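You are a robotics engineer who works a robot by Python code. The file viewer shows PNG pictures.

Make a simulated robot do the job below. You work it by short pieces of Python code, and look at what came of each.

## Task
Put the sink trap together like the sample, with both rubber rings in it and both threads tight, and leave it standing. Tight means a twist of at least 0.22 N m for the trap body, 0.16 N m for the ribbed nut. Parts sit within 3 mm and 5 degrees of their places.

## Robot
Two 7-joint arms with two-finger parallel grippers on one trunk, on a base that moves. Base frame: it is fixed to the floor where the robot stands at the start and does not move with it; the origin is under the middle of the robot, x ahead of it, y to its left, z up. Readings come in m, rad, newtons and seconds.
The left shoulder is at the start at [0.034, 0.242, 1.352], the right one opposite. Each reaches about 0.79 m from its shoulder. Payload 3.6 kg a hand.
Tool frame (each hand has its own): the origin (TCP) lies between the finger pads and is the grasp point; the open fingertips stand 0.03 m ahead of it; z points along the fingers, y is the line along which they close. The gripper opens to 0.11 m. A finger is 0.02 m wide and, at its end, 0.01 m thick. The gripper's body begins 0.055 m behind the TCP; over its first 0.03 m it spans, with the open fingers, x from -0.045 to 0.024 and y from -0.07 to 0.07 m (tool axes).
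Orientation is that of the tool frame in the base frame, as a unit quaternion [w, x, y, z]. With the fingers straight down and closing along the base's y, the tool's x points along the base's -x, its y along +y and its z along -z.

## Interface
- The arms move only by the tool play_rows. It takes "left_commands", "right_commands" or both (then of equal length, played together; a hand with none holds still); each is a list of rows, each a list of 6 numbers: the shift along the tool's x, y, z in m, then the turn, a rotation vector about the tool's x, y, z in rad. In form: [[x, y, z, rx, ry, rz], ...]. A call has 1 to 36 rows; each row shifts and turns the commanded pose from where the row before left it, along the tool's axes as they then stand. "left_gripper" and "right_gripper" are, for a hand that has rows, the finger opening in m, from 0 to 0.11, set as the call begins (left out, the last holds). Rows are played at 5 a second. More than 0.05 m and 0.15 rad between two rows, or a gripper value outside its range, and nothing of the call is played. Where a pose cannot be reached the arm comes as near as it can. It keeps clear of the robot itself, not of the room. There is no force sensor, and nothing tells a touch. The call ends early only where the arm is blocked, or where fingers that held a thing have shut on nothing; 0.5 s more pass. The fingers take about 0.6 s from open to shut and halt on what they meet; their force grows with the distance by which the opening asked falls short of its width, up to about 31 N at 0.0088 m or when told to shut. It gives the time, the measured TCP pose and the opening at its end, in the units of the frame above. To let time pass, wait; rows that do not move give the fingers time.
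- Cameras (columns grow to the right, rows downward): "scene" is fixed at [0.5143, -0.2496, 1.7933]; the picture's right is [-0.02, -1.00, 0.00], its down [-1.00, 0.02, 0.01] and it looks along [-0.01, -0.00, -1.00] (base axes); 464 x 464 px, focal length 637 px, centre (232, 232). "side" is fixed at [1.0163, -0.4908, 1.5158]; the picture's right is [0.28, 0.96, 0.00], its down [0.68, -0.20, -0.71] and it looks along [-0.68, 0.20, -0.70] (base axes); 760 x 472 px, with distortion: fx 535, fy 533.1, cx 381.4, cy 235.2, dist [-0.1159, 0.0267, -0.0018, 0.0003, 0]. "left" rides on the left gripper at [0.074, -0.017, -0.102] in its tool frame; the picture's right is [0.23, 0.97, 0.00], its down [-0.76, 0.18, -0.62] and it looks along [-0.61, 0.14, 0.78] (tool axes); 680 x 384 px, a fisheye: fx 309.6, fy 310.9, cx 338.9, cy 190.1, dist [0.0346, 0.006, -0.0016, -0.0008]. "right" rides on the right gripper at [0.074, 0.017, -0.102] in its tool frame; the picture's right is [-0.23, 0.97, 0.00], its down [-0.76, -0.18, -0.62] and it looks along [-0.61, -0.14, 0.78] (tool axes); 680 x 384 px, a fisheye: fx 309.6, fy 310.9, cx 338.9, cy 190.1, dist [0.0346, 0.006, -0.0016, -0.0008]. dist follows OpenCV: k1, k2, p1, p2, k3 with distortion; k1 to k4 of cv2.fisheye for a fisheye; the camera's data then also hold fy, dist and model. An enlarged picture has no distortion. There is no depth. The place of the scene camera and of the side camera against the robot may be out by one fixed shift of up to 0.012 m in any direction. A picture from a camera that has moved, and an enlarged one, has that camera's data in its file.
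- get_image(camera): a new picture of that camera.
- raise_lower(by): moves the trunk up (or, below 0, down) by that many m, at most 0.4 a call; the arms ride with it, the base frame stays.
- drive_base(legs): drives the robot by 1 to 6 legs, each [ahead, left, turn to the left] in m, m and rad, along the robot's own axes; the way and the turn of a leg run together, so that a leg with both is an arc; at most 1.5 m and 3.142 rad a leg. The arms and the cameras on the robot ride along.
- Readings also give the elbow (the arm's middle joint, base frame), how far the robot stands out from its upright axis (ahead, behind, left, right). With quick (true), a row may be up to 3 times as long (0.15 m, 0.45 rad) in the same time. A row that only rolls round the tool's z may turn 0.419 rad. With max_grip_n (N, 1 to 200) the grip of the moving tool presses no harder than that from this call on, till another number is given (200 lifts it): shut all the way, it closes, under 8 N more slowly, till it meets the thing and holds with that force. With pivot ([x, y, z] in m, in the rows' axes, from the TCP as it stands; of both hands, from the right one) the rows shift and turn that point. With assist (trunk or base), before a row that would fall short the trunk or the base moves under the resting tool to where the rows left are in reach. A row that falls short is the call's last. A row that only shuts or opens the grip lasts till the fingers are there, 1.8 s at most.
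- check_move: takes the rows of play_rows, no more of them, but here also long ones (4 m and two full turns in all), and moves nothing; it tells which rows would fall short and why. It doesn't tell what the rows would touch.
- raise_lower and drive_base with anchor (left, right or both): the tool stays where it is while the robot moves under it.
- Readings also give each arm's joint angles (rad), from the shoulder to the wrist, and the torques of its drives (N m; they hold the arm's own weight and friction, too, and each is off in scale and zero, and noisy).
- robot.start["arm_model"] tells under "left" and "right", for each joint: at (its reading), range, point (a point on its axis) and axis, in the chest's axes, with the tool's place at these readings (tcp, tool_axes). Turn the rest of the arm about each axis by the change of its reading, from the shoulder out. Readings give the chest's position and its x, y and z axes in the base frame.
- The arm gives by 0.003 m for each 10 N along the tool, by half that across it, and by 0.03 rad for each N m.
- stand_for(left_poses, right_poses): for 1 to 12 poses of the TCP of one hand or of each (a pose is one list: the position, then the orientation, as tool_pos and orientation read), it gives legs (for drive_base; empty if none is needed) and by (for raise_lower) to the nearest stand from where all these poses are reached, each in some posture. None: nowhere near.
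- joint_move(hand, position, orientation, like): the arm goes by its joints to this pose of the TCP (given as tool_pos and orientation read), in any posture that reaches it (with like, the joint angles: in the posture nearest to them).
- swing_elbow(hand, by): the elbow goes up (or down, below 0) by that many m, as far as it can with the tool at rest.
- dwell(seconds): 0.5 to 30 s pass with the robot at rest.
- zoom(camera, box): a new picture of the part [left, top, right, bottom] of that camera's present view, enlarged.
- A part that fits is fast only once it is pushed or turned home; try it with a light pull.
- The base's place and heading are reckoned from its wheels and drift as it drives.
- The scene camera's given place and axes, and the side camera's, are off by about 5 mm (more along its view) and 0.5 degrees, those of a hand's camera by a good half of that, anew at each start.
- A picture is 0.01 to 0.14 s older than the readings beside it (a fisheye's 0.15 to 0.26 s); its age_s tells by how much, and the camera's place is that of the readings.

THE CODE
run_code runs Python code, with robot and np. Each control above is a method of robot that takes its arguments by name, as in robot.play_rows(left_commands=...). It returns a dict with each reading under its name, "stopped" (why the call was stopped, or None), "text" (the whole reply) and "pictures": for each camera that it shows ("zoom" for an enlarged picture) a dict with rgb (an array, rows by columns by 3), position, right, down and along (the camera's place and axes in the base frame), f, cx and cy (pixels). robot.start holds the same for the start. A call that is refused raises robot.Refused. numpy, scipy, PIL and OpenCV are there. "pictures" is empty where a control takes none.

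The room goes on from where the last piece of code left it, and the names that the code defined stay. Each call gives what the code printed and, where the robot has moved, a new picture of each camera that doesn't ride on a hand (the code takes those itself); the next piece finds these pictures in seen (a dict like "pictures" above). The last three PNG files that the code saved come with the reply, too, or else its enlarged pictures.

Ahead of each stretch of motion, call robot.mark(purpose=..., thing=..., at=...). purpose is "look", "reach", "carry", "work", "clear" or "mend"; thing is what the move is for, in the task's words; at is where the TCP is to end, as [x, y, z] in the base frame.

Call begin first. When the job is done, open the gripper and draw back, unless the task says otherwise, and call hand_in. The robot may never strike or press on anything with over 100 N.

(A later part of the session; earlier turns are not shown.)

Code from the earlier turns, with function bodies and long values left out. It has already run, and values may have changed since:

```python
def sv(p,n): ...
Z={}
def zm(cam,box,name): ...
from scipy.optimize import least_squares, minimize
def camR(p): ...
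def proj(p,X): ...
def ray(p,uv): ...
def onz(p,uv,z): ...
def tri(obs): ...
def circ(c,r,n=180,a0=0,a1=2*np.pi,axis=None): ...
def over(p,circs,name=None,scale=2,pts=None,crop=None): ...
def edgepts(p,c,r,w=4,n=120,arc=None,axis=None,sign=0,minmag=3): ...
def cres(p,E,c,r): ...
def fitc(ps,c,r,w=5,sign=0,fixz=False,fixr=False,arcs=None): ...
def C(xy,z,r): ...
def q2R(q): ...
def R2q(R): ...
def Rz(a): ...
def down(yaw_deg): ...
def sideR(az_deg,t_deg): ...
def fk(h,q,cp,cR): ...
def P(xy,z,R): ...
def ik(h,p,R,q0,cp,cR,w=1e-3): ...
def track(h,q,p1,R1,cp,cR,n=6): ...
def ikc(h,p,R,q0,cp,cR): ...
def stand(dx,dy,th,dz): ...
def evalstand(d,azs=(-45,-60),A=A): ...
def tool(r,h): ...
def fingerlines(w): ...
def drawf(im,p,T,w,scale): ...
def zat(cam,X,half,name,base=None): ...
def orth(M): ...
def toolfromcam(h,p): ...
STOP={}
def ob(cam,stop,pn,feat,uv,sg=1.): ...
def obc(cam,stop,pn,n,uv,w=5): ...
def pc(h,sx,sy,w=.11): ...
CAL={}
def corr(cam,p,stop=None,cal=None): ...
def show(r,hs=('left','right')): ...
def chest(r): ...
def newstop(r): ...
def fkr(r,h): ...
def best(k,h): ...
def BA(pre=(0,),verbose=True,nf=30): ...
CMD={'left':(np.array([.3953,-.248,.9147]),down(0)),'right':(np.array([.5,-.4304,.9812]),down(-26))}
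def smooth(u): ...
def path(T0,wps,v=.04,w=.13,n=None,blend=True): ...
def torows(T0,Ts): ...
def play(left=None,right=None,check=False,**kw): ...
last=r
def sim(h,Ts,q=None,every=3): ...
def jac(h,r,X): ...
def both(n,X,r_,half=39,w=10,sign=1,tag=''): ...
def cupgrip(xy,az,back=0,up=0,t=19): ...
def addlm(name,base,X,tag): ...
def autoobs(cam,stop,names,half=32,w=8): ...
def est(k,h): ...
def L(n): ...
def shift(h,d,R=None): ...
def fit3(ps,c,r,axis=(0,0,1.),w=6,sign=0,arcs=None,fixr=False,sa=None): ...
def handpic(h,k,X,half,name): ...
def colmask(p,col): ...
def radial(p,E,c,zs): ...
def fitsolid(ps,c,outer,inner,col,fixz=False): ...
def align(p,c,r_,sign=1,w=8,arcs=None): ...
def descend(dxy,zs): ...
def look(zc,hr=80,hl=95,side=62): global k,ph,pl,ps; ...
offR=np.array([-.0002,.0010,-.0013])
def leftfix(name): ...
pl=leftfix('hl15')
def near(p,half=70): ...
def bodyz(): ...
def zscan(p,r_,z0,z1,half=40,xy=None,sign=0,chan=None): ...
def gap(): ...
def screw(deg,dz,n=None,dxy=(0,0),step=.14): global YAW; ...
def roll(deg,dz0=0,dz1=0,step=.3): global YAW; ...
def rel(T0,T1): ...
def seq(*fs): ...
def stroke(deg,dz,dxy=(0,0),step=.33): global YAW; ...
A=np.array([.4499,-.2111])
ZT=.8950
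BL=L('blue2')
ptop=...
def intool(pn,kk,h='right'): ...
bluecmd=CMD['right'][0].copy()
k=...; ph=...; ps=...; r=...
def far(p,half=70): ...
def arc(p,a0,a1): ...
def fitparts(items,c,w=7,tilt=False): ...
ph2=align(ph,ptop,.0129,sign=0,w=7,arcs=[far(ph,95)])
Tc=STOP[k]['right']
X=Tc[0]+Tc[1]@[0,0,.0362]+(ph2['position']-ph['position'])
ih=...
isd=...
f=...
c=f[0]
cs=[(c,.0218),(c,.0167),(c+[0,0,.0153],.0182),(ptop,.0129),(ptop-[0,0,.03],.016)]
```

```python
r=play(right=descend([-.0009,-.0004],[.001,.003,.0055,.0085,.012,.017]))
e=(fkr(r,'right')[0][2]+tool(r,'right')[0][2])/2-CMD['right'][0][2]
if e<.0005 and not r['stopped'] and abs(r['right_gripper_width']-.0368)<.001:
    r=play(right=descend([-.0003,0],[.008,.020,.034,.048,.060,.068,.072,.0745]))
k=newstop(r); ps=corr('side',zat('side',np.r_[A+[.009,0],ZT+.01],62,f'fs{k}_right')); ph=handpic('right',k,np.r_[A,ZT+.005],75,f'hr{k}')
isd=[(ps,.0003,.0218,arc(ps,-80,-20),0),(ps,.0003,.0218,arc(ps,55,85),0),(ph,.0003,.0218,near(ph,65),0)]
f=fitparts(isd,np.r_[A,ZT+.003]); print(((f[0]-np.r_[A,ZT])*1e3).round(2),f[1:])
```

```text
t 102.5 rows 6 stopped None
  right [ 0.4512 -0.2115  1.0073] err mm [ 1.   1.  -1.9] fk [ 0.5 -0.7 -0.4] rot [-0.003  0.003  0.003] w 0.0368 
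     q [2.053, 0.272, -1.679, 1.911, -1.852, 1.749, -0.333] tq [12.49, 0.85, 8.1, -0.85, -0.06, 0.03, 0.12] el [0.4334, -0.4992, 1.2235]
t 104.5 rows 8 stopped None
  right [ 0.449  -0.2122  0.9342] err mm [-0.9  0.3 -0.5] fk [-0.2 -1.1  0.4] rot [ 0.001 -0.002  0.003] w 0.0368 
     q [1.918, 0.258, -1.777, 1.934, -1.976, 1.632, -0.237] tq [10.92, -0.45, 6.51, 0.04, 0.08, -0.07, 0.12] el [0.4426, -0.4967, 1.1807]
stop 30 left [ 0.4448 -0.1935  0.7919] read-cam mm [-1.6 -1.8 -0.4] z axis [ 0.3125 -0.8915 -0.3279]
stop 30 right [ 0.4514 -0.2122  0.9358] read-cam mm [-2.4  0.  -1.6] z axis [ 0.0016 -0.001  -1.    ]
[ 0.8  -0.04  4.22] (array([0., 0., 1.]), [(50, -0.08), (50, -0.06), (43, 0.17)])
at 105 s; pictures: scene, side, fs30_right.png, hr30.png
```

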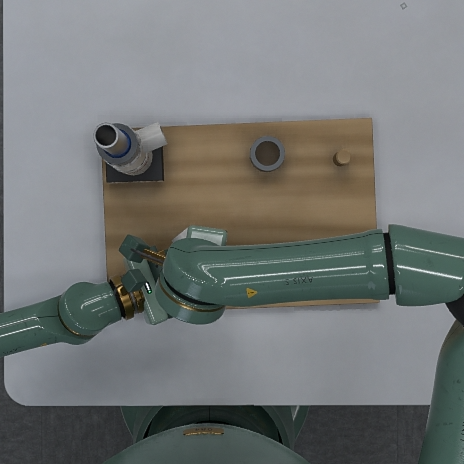

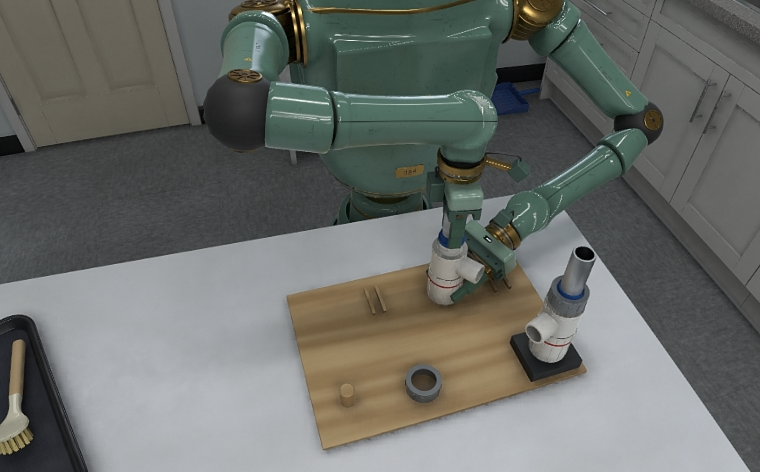

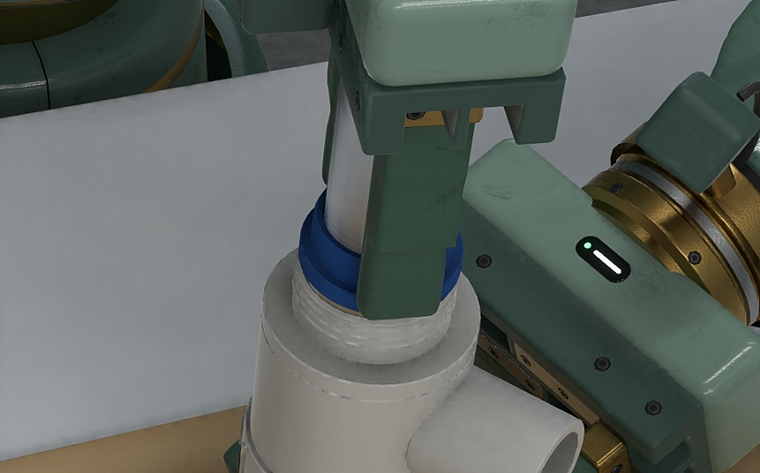

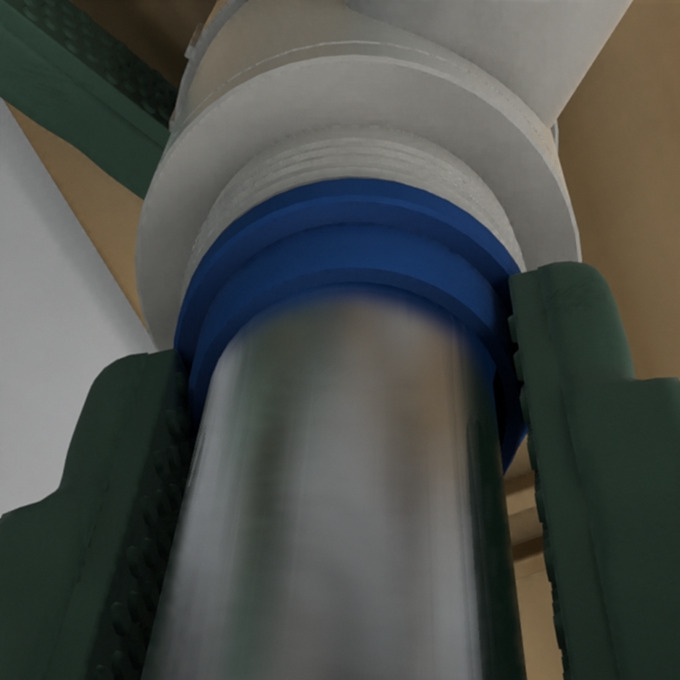

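```python
robot.mark(purpose='clear',thing='blue rubber ring',at=[float(A[0]),float(A[1]),1.03])
r=play(right=[shift('right',[0,0,.0012])]*2,right_gripper=0.072,max_grip_n=200)
NU=L('nut2'); NG=np.r_[NU[:2],NU[2]-.008+.03]
robot.mark(purpose='reach',thing='ribbed nut',at=[float(v) for v in NG])
Ac=CMD['right'][0][:2]; Bc=NU[:2]-offR[:2]
Rp=path(CMD['right'],[(np.r_[Ac,1.028],down(-92)),(np.r_[Ac*.65+Bc*.35,1.036],down(-70)),(np.r_[Ac*.05+Bc*.95,.92],down(-32)),(np.r_[Bc,.832],down(-20))],v=.03); YAW=-20
for T in Rp: print(T[0],round(np.linalg.norm(T[0][:2]-Ac),3))
print(play(right=Rp,check=True)['text'])
if r['right_gripper_width']>.055:
    r=play(right=Rp); k=newstop(r)
    ph=handpic('right',k,NU,75,f'hr{k}')
    f=fitparts([(ph,0,.0197,near(ph,80),1),(ph,0,.0273,far(ph,70),0)],NU,w=10); print(f,'nut - tool',((f[0]-STOP[k]['right'][0])*1e3).round(1), ((NU-best(k,'right')[0])*1e3).round(1))
    ptop=both('pipe',np.r_[A,.984],.0129,tag='31')
    ps=corr('side',zat('side',NU+[.009,0,.01],62,f'fs{k}_right')); sv(drawf(over(ps,[(NU,.0273)],scale=2),ps,best(k,'right'),.072,2),'b.png'); over(ph,[(f[0],.0197),(f[0],.0273)],'a.png',scale=1); sv(Z['t_pipe31'],'c.png')
```

```text
t 105.0 rows 2 stopped None
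  right [ 0.4515 -0.2137  0.9345] err mm [ 1.6 -1.2 -1.4] fk [ 0.2 -0.8 -1.1] rot [ 0.001 -0.002  0.003] w 0.0721 
     q [1.918, 0.258, -1.777, 1.934, -1.976, 1.63, -0.237] tq [12.22, 0.12, 7.96, -0.58, 0.06, 0.07, 0.05] el [0.4426, -0.4967, 1.1807]
[ 0.4499 -0.2125  0.9499] 0.0
[ 0.4499 -0.2125  0.9765] 0.0
[ 0.4499 -0.2125  1.0089] 0.0
[ 0.4499 -0.2125  1.0268] 0.0
[ 0.4576 -0.2169  1.0315] 0.009
[ 0.4804 -0.2299  1.0346] 0.035
[ 0.5054 -0.2442  1.0359] 0.064
[ 0.5257 -0.2558  1.0324] 0.087
[ 0.5479 -0.2685  1.0187] 0.113
[ 0.57   -0.2812  0.9975] 0.138
[ 0.5899 -0.2925  0.9717] 0.161
[ 0.6051 -0.3012  0.9445] 0.179
[ 0.6134 -0.306   0.9187] 0.188
[ 0.6176 -0.3083  0.8925] 0.193
[ 0.6206 -0.3101  0.8632] 0.197
[ 0.6217 -0.3107  0.8426] 0.198
[ 0.6218 -0.3107  0.832 ] 0.198
every row is in reach
t 109.0 rows 17 stopped None
  right [ 0.6222 -0.3093  0.8312] err mm [ 0.4  1.4 -0.8] fk [ 0.7  0.2 -0.8] rot [-0.002 -0.002 -0.001] w 0.0721 
     q [1.759, 0.297, -1.979, 1.271, -1.845, 1.398, -2.239] tq [16.22, -0.63, 7.06, -0.69, 0.09, 0.19, 0.04] el [0.443, -0.5096, 1.1311]
stop 31 left [ 0.4448 -0.1935  0.792 ] read-cam mm [-1.6 -1.7 -0.4] z axis [ 0.3123 -0.8915 -0.3283]
stop 31 right [ 0.6227 -0.309   0.8331] read-cam mm [-0.5 -0.3 -1.9] z axis [ 0.0017 -0.0032 -1.    ]
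(array([ 0.6213, -0.3102,  0.786 ]), array([-0., -0.,  1.]), [(50, 0.01), (50, 0.02)]) nut - tool [ -1.4  -1.2 -47.2] [ -0.9  -0.1 -48. ]
pipe (array([ 0.45  , -0.2108,  0.9839]), np.float64(0.0129), 0.055, [120, 120])
at 109 s; pictures: scene, side, b.png, a.png, c.png
```

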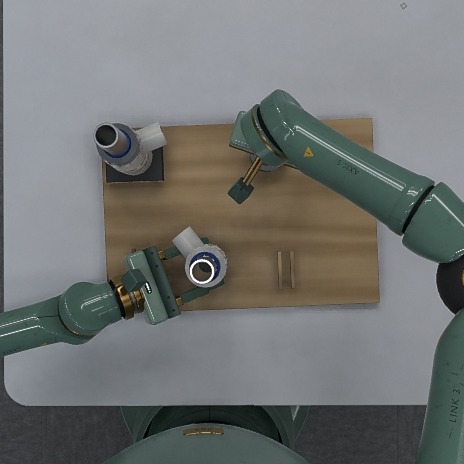

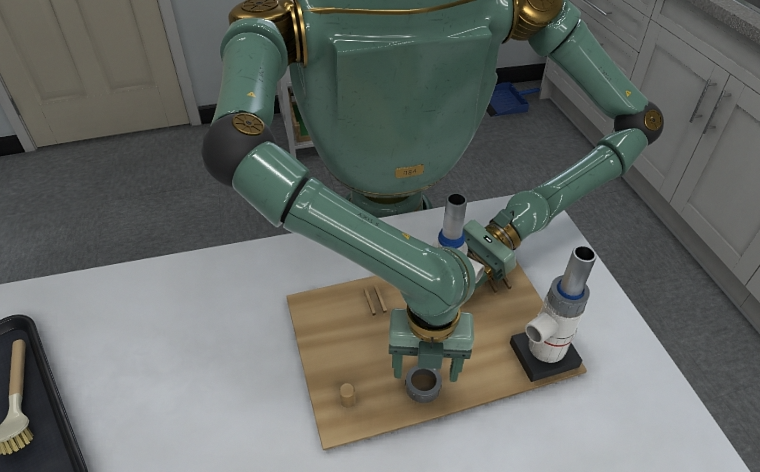

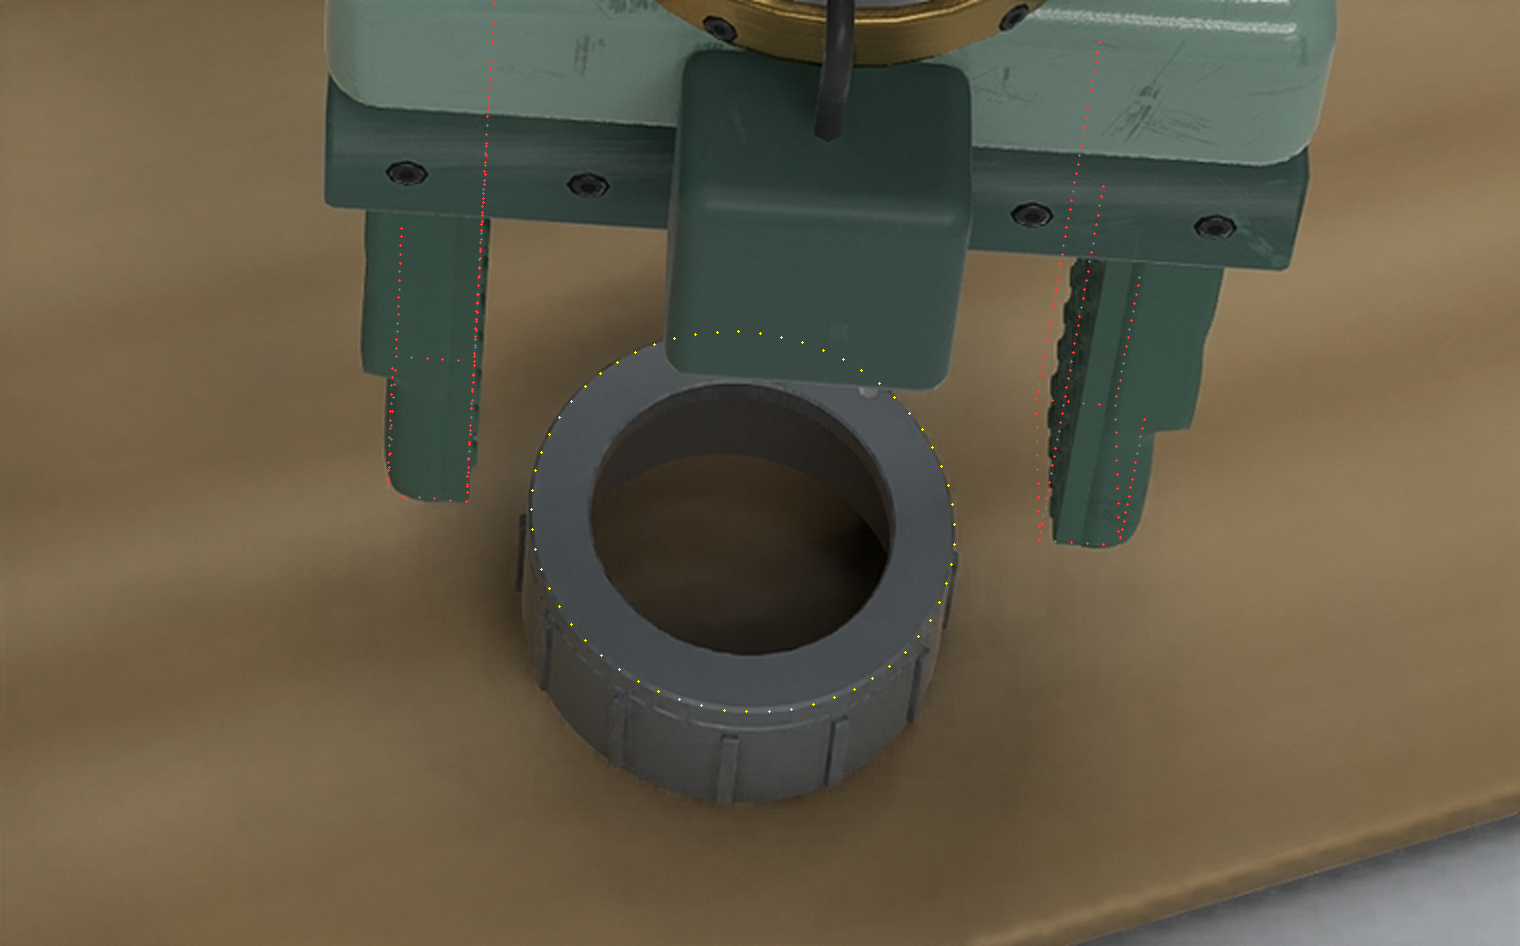

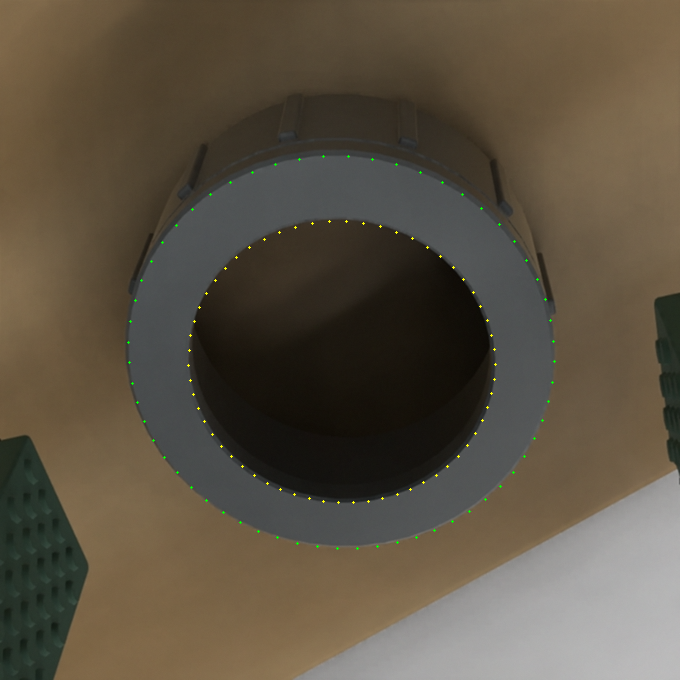

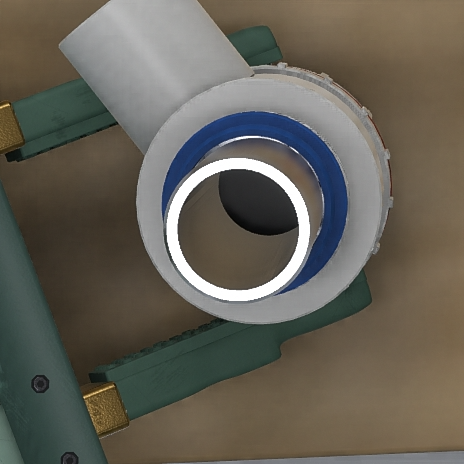

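```python
r=play(right=path(CMD['right'],[shift('right',[-.0011,-.0011,-.0256])],n=4))
r=play(right=[CMD['right']],right_gripper=0.042,max_grip_n=14)
k=newstop(r); nutcmd=CMD['right'][0].copy()
ph0=handpic('right',k,NU,75,f'hr{k}')
def nutinhand(ph,k):
    Tc=STOP[k]['right']; a=np.arctan2(*(ph['position'][:2]-Tc[0][:2])[::-1])
    f=fitparts([(ph,0,.0197,(a-1.3,a+1.3),1),(ph,0,.0273,(a+np.pi-.9,a+np.pi+.9),0)],Tc[0]+Tc[1]@[0,0,.022],w=8); print('nut in tool',(Tc[1].T@(f[0]-Tc[0])*1e3).round(2),f[2]); return f[0]
nutinhand(ph0,k)
if .052<r['right_gripper_width']<.058:
    robot.mark(purpose='carry',thing='ribbed nut',at=[float(A[0]),float(A[1]),.938])
    zt=nutcmd[2]+(ptop[2]-.7603)+.005; Bc=nutcmd[:2]; Ac=ptop[:2]-[0,.0006]
    Rp=path(CMD['right'],[(np.r_[Bc,.875],down(-20)),(np.r_[Ac*.2+Bc*.8,.99],down(5)),(np.r_[Ac*.6+Bc*.4,zt+.014],down(27)),(np.r_[Ac*.94+Bc*.06,zt+.012],down(43)),(np.r_[Ac,zt],down(45))],v=.028); YAW=45
    for T in Rp: print(T[0],round(np.linalg.norm(T[0][:2]-Ac),3))
    print(play(right=Rp,check=True)['text'])
    r=play(right=Rp); k=newstop(r)
    ps=corr('side',zat('side',ptop+[.009,0,.005],62,f'fs{k}_right')); ph=handpic('right',k,ptop+[0,0,.02],80,f'hr{k}'); nutinhand(ph,k)
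```

```text
t 110.0 rows 4 stopped None
  right [ 0.6214 -0.3122  0.8057] err mm [ 0.7 -0.4 -0.7] fk [ 0.4 -1.3 -0.8] rot [-0.002  0.    -0.003] w 0.0721 
     q [1.709, 0.29, -1.988, 1.243, -1.859, 1.354, -2.231] tq [15.55, 0.3, 6.9, -0.36, -0.09, 0.03, 0.12] el [0.4437, -0.5058, 1.1142]
t 111.4 rows 1 stopped None
  right [ 0.6214 -0.3123  0.8058] err mm [ 0.7 -0.5 -0.6] fk [ 0.4 -1.3 -0.6] rot [-0.002  0.002 -0.005] w 0.054 
     q [1.709, 0.288, -1.988, 1.239, -1.857, 1.358, -2.234] tq [15.46, -0.74, 6.88, -0.57, 0.0, 0.01, 0.07] el [0.4437, -0.5058, 1.1142]
stop 32 left [ 0.4448 -0.1936  0.792 ] read-cam mm [-1.6 -1.7 -0.4] z axis [ 0.3124 -0.8915 -0.3282]
stop 32 right [ 0.6221 -0.3119  0.8061] read-cam mm [-0.7 -0.4 -0.3] z axis [-0.0014 -0.0023 -1.    ]
nut in tool [ 0.96 -0.23 22.2 ] [(50, -0.01), (50, 0.01)]
[ 0.6207 -0.3118  0.8154] 0.198
[ 0.6207 -0.3118  0.8334] 0.198
[ 0.6207 -0.3118  0.86  ] 0.198
[ 0.6203 -0.3116  0.8862] 0.198
[ 0.6161 -0.3091  0.9133] 0.193
[ 0.6085 -0.3047  0.9401] 0.184
[ 0.5988 -0.2989  0.9653] 0.173
[ 0.588  -0.2926  0.9873] 0.16
[ 0.5748 -0.2848  1.008 ] 0.145
[ 0.5567 -0.2742  1.0287] 0.124
[ 0.536  -0.262   1.0441] 0.1
[ 0.5149 -0.2496  1.049 ] 0.075
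[ 0.4911 -0.2356  1.0487] 0.048
[ 0.4676 -0.2217  1.0476] 0.02
[ 0.4551 -0.2144  1.043 ] 0.006
[ 0.45   -0.2114  1.035 ] 0.0
every row is in reach
t 115.0 rows 16 stopped None
  right [ 0.4489 -0.2092  1.0338] err mm [-1.1  2.2 -1.2] fk [-0.6 -0.8 -1.2] rot [ 0.002  0.001 -0.001] w 0.054 
     q [2.215, 0.255, -1.768, 1.894, -1.665, 1.639, -2.866] tq [11.66, 1.7, 7.54, -2.2, 0.07, 0.04, 0.1] el [0.4174, -0.4923, 1.2699]
stop 33 left [ 0.4448 -0.1936  0.792 ] read-cam mm [-1.6 -1.8 -0.5] z axis [ 0.3124 -0.8915 -0.3281]
stop 33 right [ 0.4502 -0.2097  1.034 ] read-cam mm [-1.3  0.5 -0.2] z axis [-0.0012  0.004  -1.    ]
nut in tool [ 1.   -0.02 21.94] [(28, 0.01), (50, -0.01)]
at 115 s; pictures: scene, side, hr32.png, fs33_right.png, hr33.png
```

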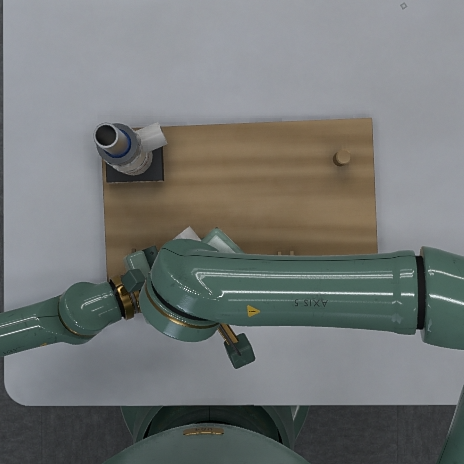

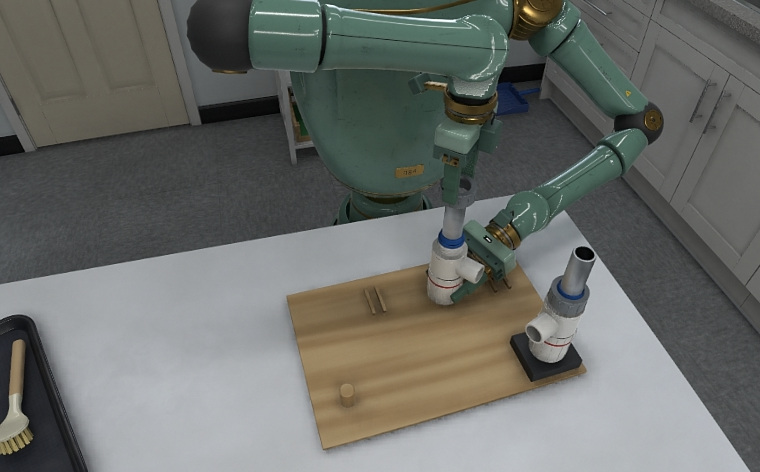

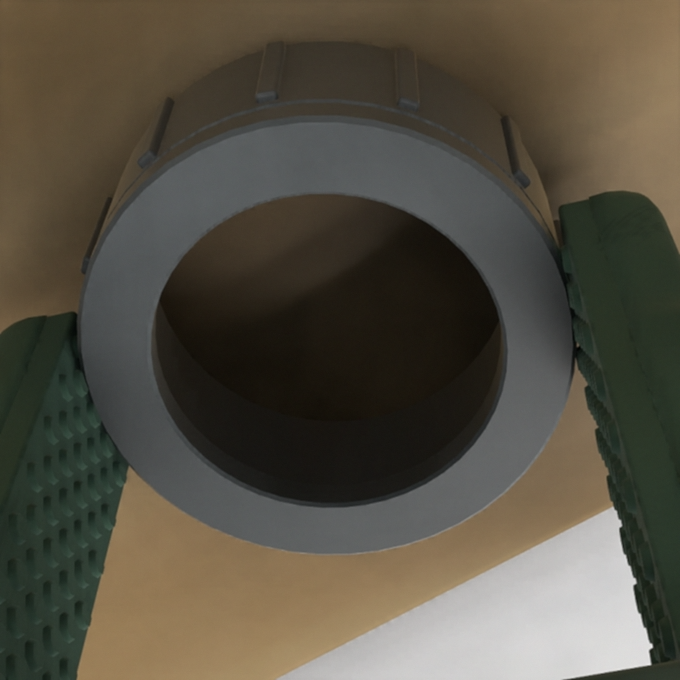

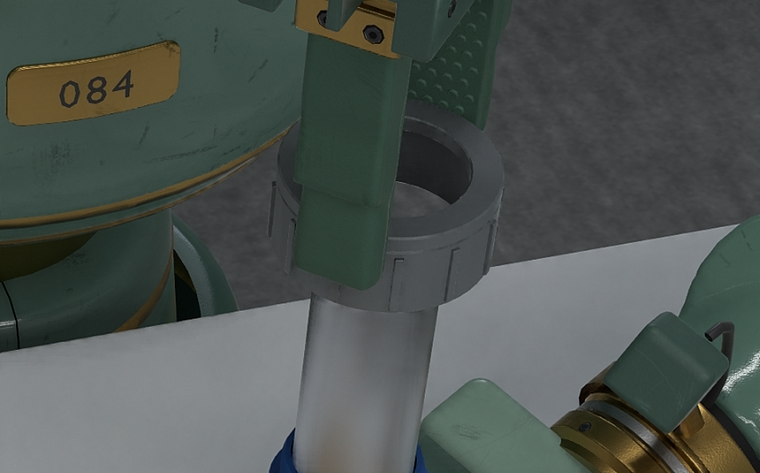

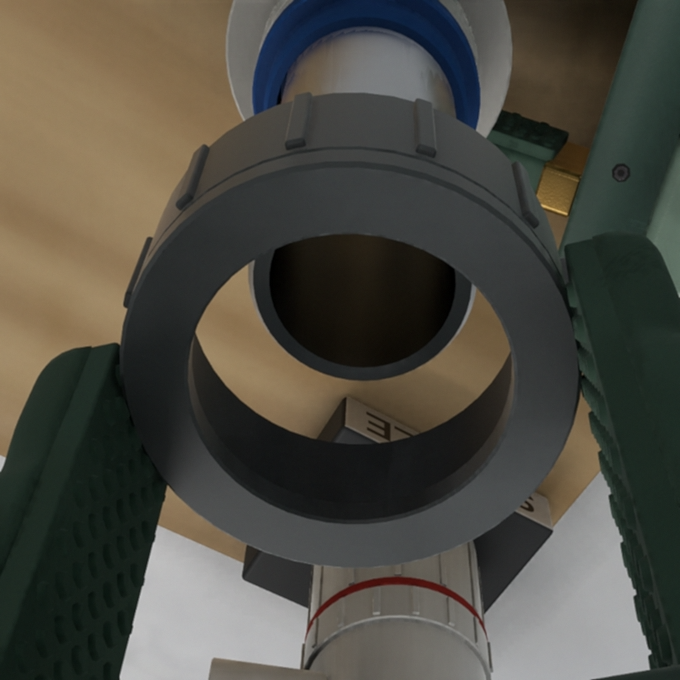

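```python
ph2=align(ph,ptop,.0129,sign=0,w=7,arcs=[far(ph,95)])
def nutfit(ph2,ps,X,tilt=False):
    it=[(ph2,0,.0197,near(ph2,70),0),(ph2,0,.0273,far(ph2,45),0),(ph2,-.0233,.0275,near(ph2,55),0),(ps,-.0233,.0275,arc(ps,-20,60),0),(ps,-.0003,.0274,arc(ps,95,170),0)]
    return fitparts(it,X,w=6,tilt=tilt)
Tc=STOP[k]['right']; X=Tc[0]+Tc[1]@[.001,0,.022]+(ph2['position']-ph['position'])
for tl in(True,False):
    f=nutfit(ph2,ps,X,tl); print(((f[0]-ptop)*1e3).round(2),f[1:])
d=np.array([.4500,-.2110])-f[0][:2]; dz=f[0][2]-.0235-.908; print(d,dz)
if np.linalg.norm(d)<.0025:
    r=play(right=descend(d,np.array([.04,.14,.3,.48,.66,.82,.94,1])*dz))
    k=newstop(r); ps=corr('side',zat('side',np.r_[A+[.009,0],ZT+.015],62,f'fs{k}_right')); ph=handpic('right',k,np.r_[A,ZT+.015],85,f'hr{k}')
    handpic('left',k,np.r_[A,ZT],120,f'hl{k}')
```

```text
align [-0.82 -0.09 -0.  ] (0.079, [73])
[-1.24  0.21 27.89] (array([ 0.0033, -0.0038,  1.    ]), [(50, 0.01), (50, 0.13), (47, 0.15), (50, 0.01), (50, -0.06)])
[-1.26  0.26 27.89] (array([ 0., -0.,  1.]), [(50, -0.0), (50, 0.08), (48, 0.15), (50, 0.1), (50, -0.01)])
[ 0.0012 -0.0005] 0.08029090237839642
t 116.9 rows 8 stopped None
  right [ 0.4512 -0.2118  0.953 ] err mm [-0.1  0.1 -1.7] fk [ 0.4 -1.3 -1.5] rot [0.001 0.003 0.   ] w 0.054 
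     q [2.068, 0.234, -1.871, 1.927, -1.794, 1.499, -2.747] tq [12.6, 1.13, 7.88, -0.84, -0.04, 0.07, 0.13] el [0.4327, -0.4894, 1.2256]
stop 34 left [ 0.4449 -0.1936  0.792 ] read-cam mm [-1.7 -1.7 -0.5] z axis [ 0.3122 -0.8916 -0.3281]
stop 34 right [ 0.4518 -0.2103  0.954 ] read-cam mm [-0.6 -1.5 -1. ] z axis [ 0.0005  0.0026 -1.    ]
at 117 s; pictures: scene, side, fs34_right.png, hr34.png, hl34.png
```

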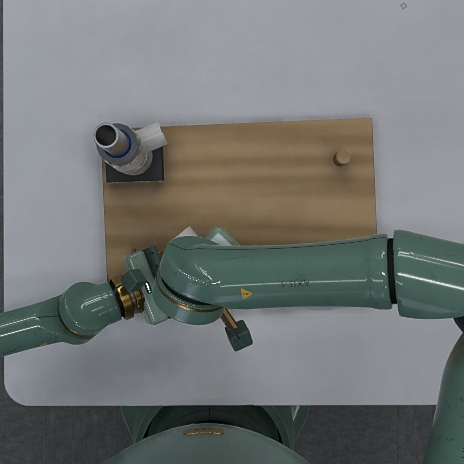

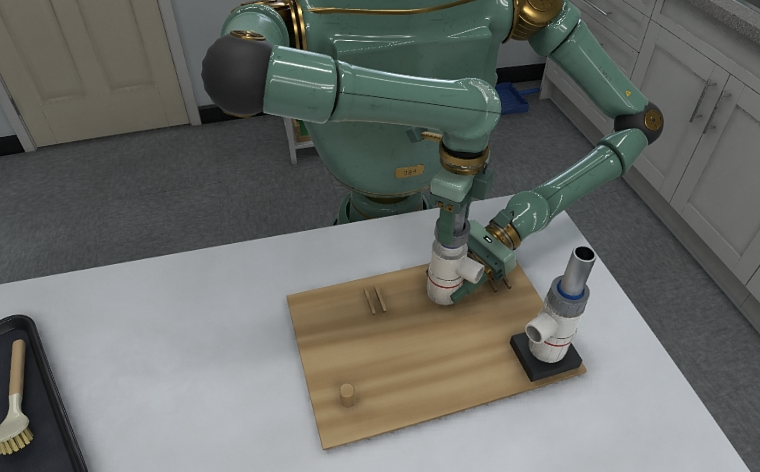

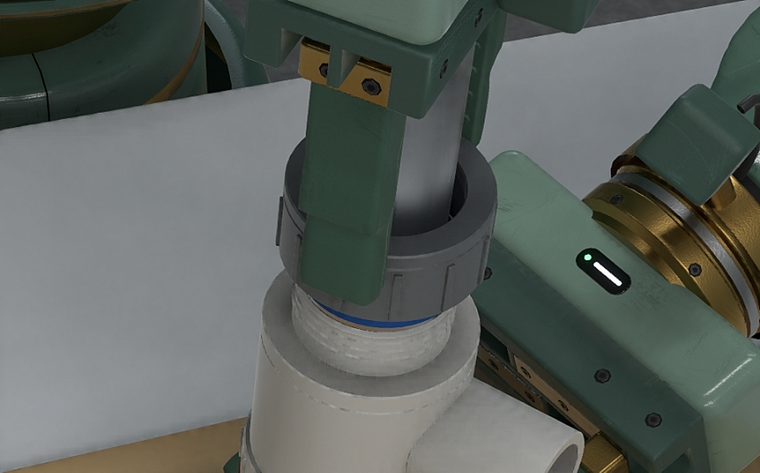

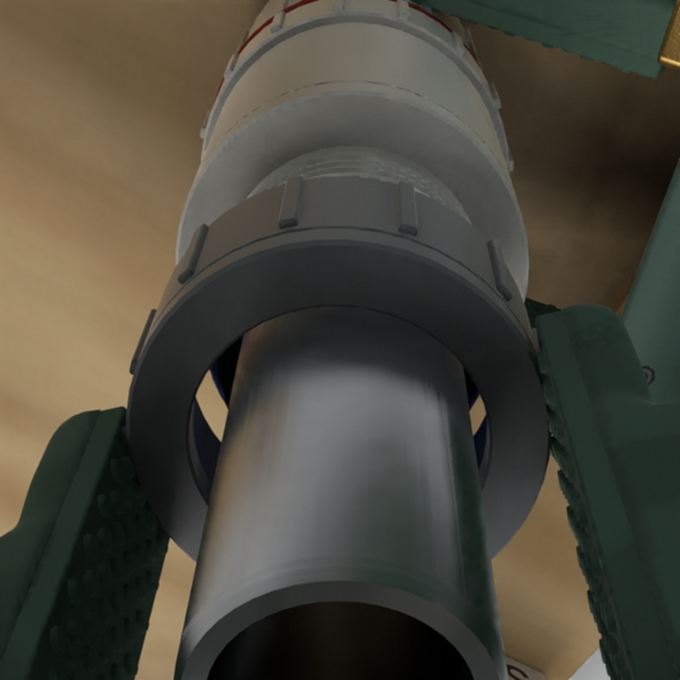

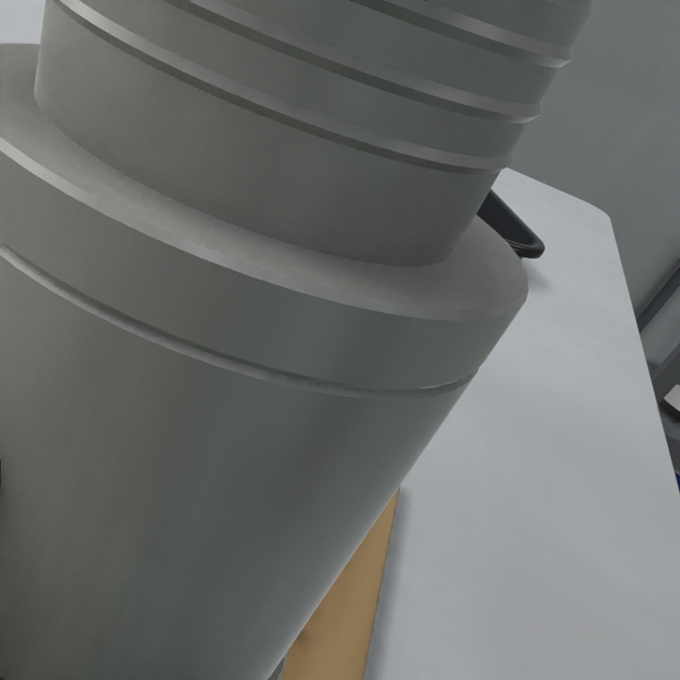

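```python
sh=fitc([corr('scene',Z['t_pipe31'])],np.r_[A,.8794],.0295,w=4,fixz=True); print('shoulder',sh)
bf=fitc([corr('scene',Z['t_pipe31'])],np.r_[A,.902],.0218,w=4,fixz=True,sign=1); print('blue flange',bf)
ph2=align(ph,sh[0],sh[1],sign=0,w=6,arcs=[near(ph,80)])
def nutfit(ph2,ps,X,tilt=False):
    it=[(ph2,-.0003,.0274,near(ph2,65),0),(ph2,-.0233,.0275,near(ph2,55),0),(ps,-.0233,.0275,arc(ps,-10,70),0),(ps,-.0003,.0274,arc(ps,80,130),0),(ps,-.0003,.0274,arc(ps,-125,-95),0)]
    return fitparts(it,X,w=5,tilt=tilt)
Tc=STOP[k]['right']; X=Tc[0]+Tc[1]@[.001,0,.022]+(ph2['position']-ph['position'])
f=nutfit(ph2,ps,X); print(f)
d=(sh[0][:2]+bf[0][:2])/2-f[0][:2]; print(d); nz=f[0][2]
if np.linalg.norm(d)<.0012:
    r=play(right=descend(d,[.001,.003,.006,.009,.012,.0145,.016]))
    k=newstop(r); ps=corr('side',zat('side',np.r_[A+[.009,0],ZT+.015],62,f'fs{k}_right')); ph=handpic('right',k,np.r_[A,ZT+.015],85,f'hr{k}')
    handpic('left',k,np.r_[A,ZT],120,f'hl{k}')
```

```text
shoulder (array([ 0.4499, -0.2114,  0.8794]), np.float64(0.02952), 0.006, [120])
blue flange (array([ 0.4506, -0.2113,  0.902 ]), np.float64(0.02174), 0.055, [105])
  align [ 0.05 -0.54 -0.  ] (0.068, [111])
(array([ 0.451 , -0.2115,  0.9315]), array([ 0., -0.,  1.]), [(50, 0.1), (48, -0.03), (50, 0.09), (50, 0.14), (50, 0.07)])
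[-0.0008  0.0001]
t 118.7 rows 7 stopped None
  right [ 0.4509 -0.2105  0.9374] err mm [ 0.4  1.2 -1.3] fk [-0.3 -1.  -1.4] rot [0.002 0.001 0.   ] w 0.054 
     q [2.039, 0.227, -1.892, 1.932, -1.824, 1.471, -2.719] tq [12.71, 1.03, 7.54, -0.54, 0.03, 0.15, 0.12] el [0.4393, -0.4904, 1.2159]
stop 35 left [ 0.4437 -0.1948  0.7917] read-cam mm [-0.6 -0.6 -0.2] z axis [ 0.3124 -0.8923 -0.3259]
stop 35 right [ 0.4503 -0.2101  0.9381] read-cam mm [ 0.6 -0.4 -0.7] z axis [ 0.0013  0.0009 -1.    ]
at 119 s; pictures: scene, side, fs35_right.png, hr35.png, hl35.png
```

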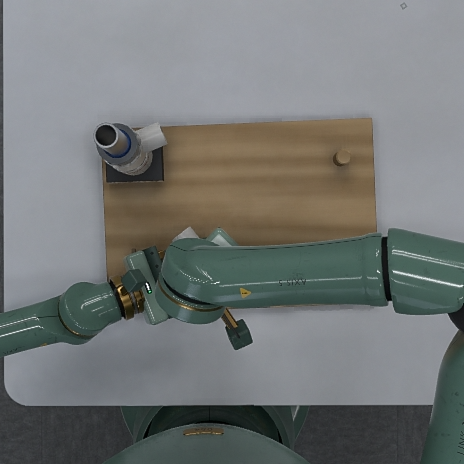

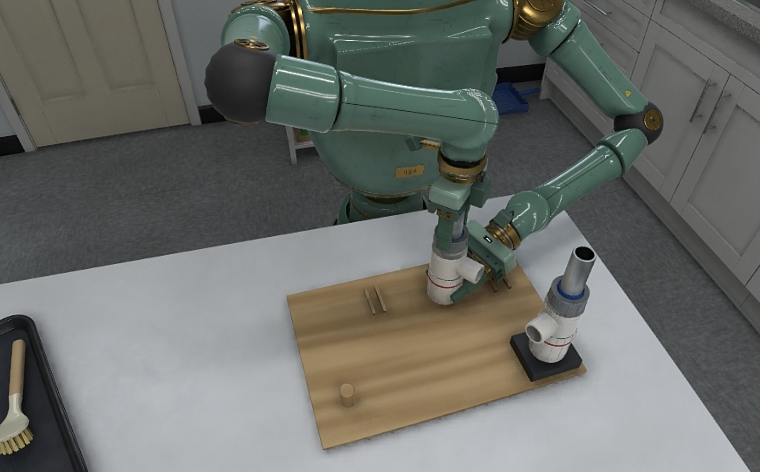

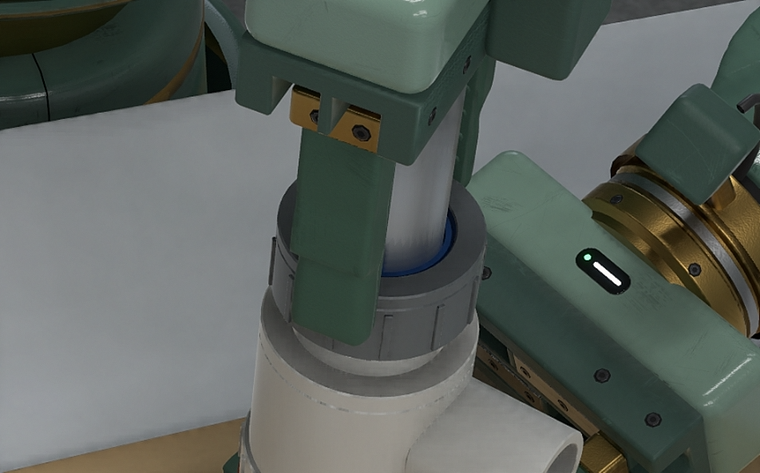

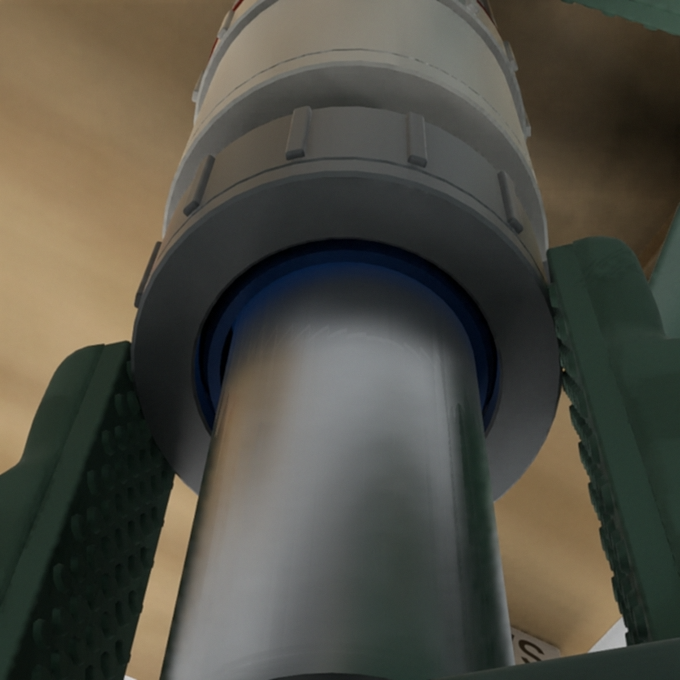

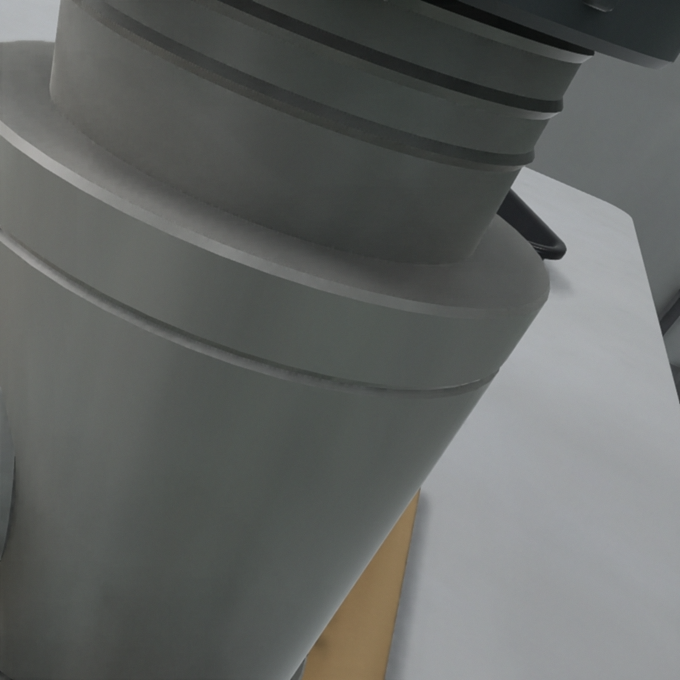

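```python
def nutlook():
    global k,ps,ph,pl
    k=newstop(last); ps=corr('side',zat('side',np.r_[A+[.009,0],ZT-.015],62,f'fs{k}_right')); ph=handpic('right',k,np.r_[A,ZT+.015],85,f'hr{k}')
    handpic('left',k,np.r_[A,ZT],120,f'hl{k}'); pl=leftfix(f'hl{k}')
    T=best(k,'right'); print('tool',T[0],'cmd z',CMD['right'][0][2]+offR[2],'yaw',YAW,'nut bottom (left cam)',zscan(pl,.0275,.8825,.893,half=35,sign=-1),'side',zscan(ps,.0275,.8825,.895,half=60,sign=0))
robot.mark(purpose='work',thing='ribbed nut',at=[float(A[0]),float(A[1]),.932])
ecc=np.array([.0007,0,0]); NA=CMD['right'][0]+CMD['right'][1]@ecc
def npose(yaw,dz): R=down(yaw); return (NA-[0,0,dz]-R@ecc,R)
Rp=[npose(45,.0013)]+[npose(45-8*i,.0013+.0008*i/15) for i in range(1,16)]; YAW=-75
r=play(right=Rp); nutlook()
```

```text
t 122.3 rows 16 stopped None
  right [ 0.4506 -0.2123  0.935 ] err mm [ 0.5  0.6 -1.6] fk [-0.4 -0.8 -0.3] rot [-0.002  0.007 -0.004] w 0.054 
     q [1.871, 0.267, -1.726, 1.929, -2.026, 1.7, -0.7] tq [11.61, -0.61, 7.19, -0.82, -0.35, -0.22, 0.16] el [0.4434, -0.4985, 1.1708]
stop 36 left [ 0.4436 -0.1941  0.7922] read-cam mm [-0.2 -1.2 -0.7] z axis [ 0.3109 -0.8927 -0.3261]
stop 36 right [ 0.4519 -0.2129  0.9371] read-cam mm [-1.3  0.6 -2.1] z axis [-0.0046 -0.0014 -1.    ]
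tool [ 0.4508 -0.213   0.9361] cmd z 0.9353089056481899 yaw -75 nut bottom (left cam) 0.890699999999999 side 0.8902499999999991
at 122 s; pictures: scene, side, fs36_right.png, hr36.png, hl36.png
```

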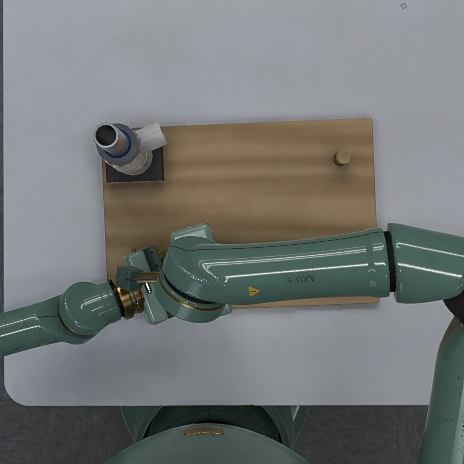

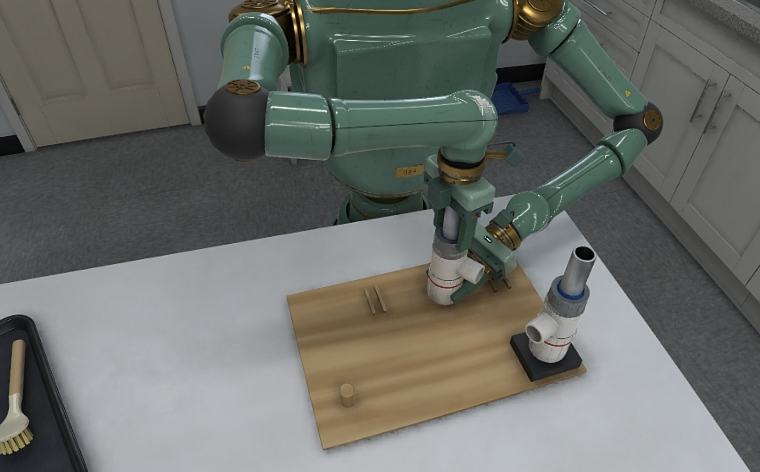

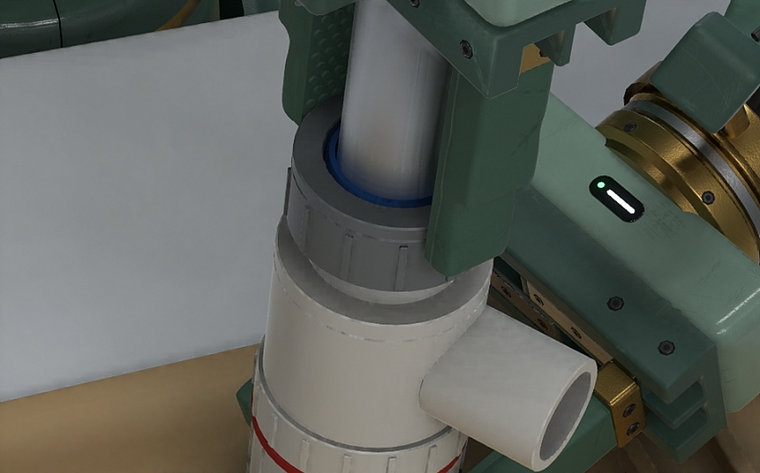

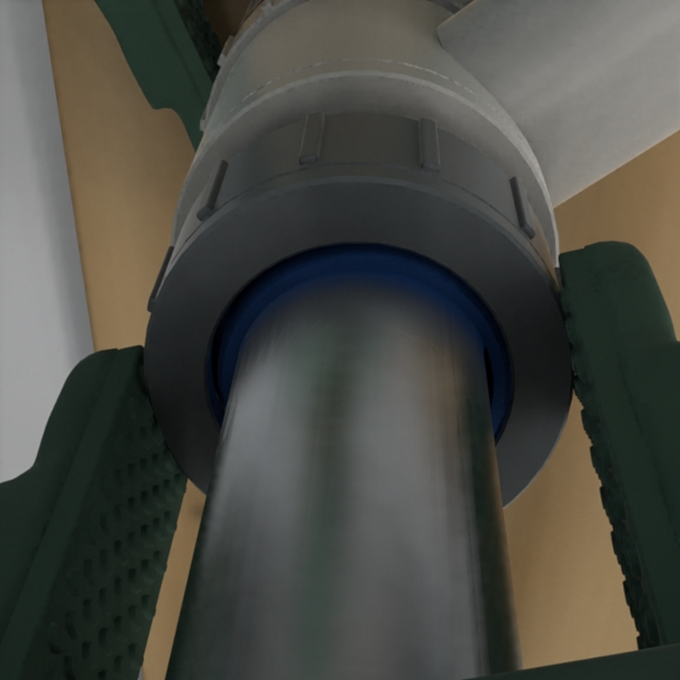

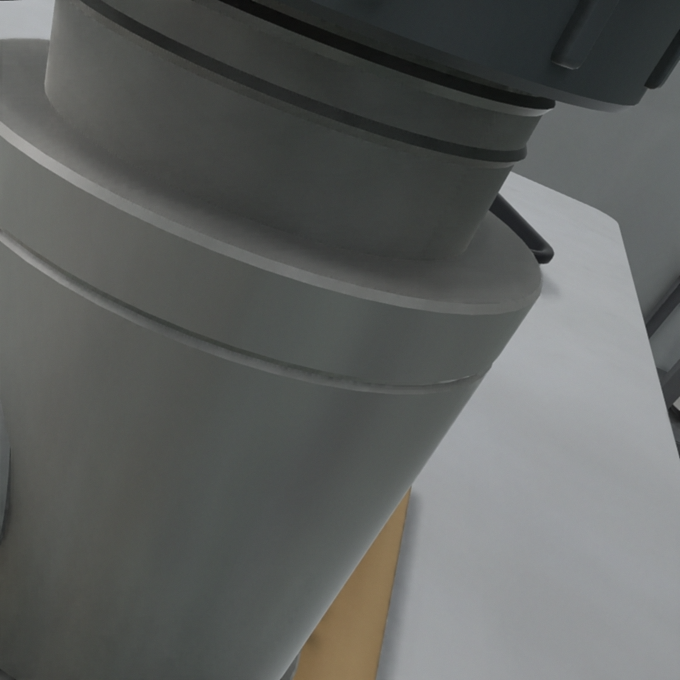

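```python
def nstroke(y0,y1,dz0,dz1,step=.33):
    deg=y0-y1; e=8.; half=(deg-3*e)/2; n=int(np.ceil(np.radians(half)/step)); y=y0; out=[]
    for j,(fz,fy) in enumerate(((.33,.25),(.83,.75),(1.,1.))):
        y-=e; p=npose(y0-deg*fy,dz0+(dz1-dz0)*fz)[0]; out.append((p,down(y)))
        if j<2:
            for i in range(n): y-=half/n; out.append((p,down(y)))
    return out
NA[1]+=.0005
r=play(right=nstroke(-75,-285,.0021,.0036)); YAW=-285; nutlook()
```

```text
t 125.3 rows 13 stopped None
  right [ 0.4502 -0.211   0.9338] err mm [ 0.1  0.  -1.3] fk [ 0.5  1.  -1.3] rot [-0.004  0.005 -0.008] w 0.0538 
     q [1.504, 0.25, -1.356, 1.923, -2.564, 2.253, 2.655] tq [11.23, -1.18, 7.37, 0.65, -0.38, -0.32, 0.13] el [0.4372, -0.4937, 1.0667]
stop 37 left [ 0.4447 -0.1929  0.791 ] read-cam mm [-1.3 -2.4  0.5] z axis [ 0.3125 -0.8932 -0.3232]
stop 37 right [ 0.4507 -0.2106  0.9339] read-cam mm [-0.5 -0.4 -0.1] z axis [-0.004 -0.001 -1.   ]
tool [ 0.4505 -0.2105  0.9338] cmd z 0.9338089056481899 yaw -285 nut bottom (left cam) 0.8925999999999988 side 0.8883499999999993
at 125 s; pictures: scene, side, fs37_right.png, hr37.png, hl37.png
```

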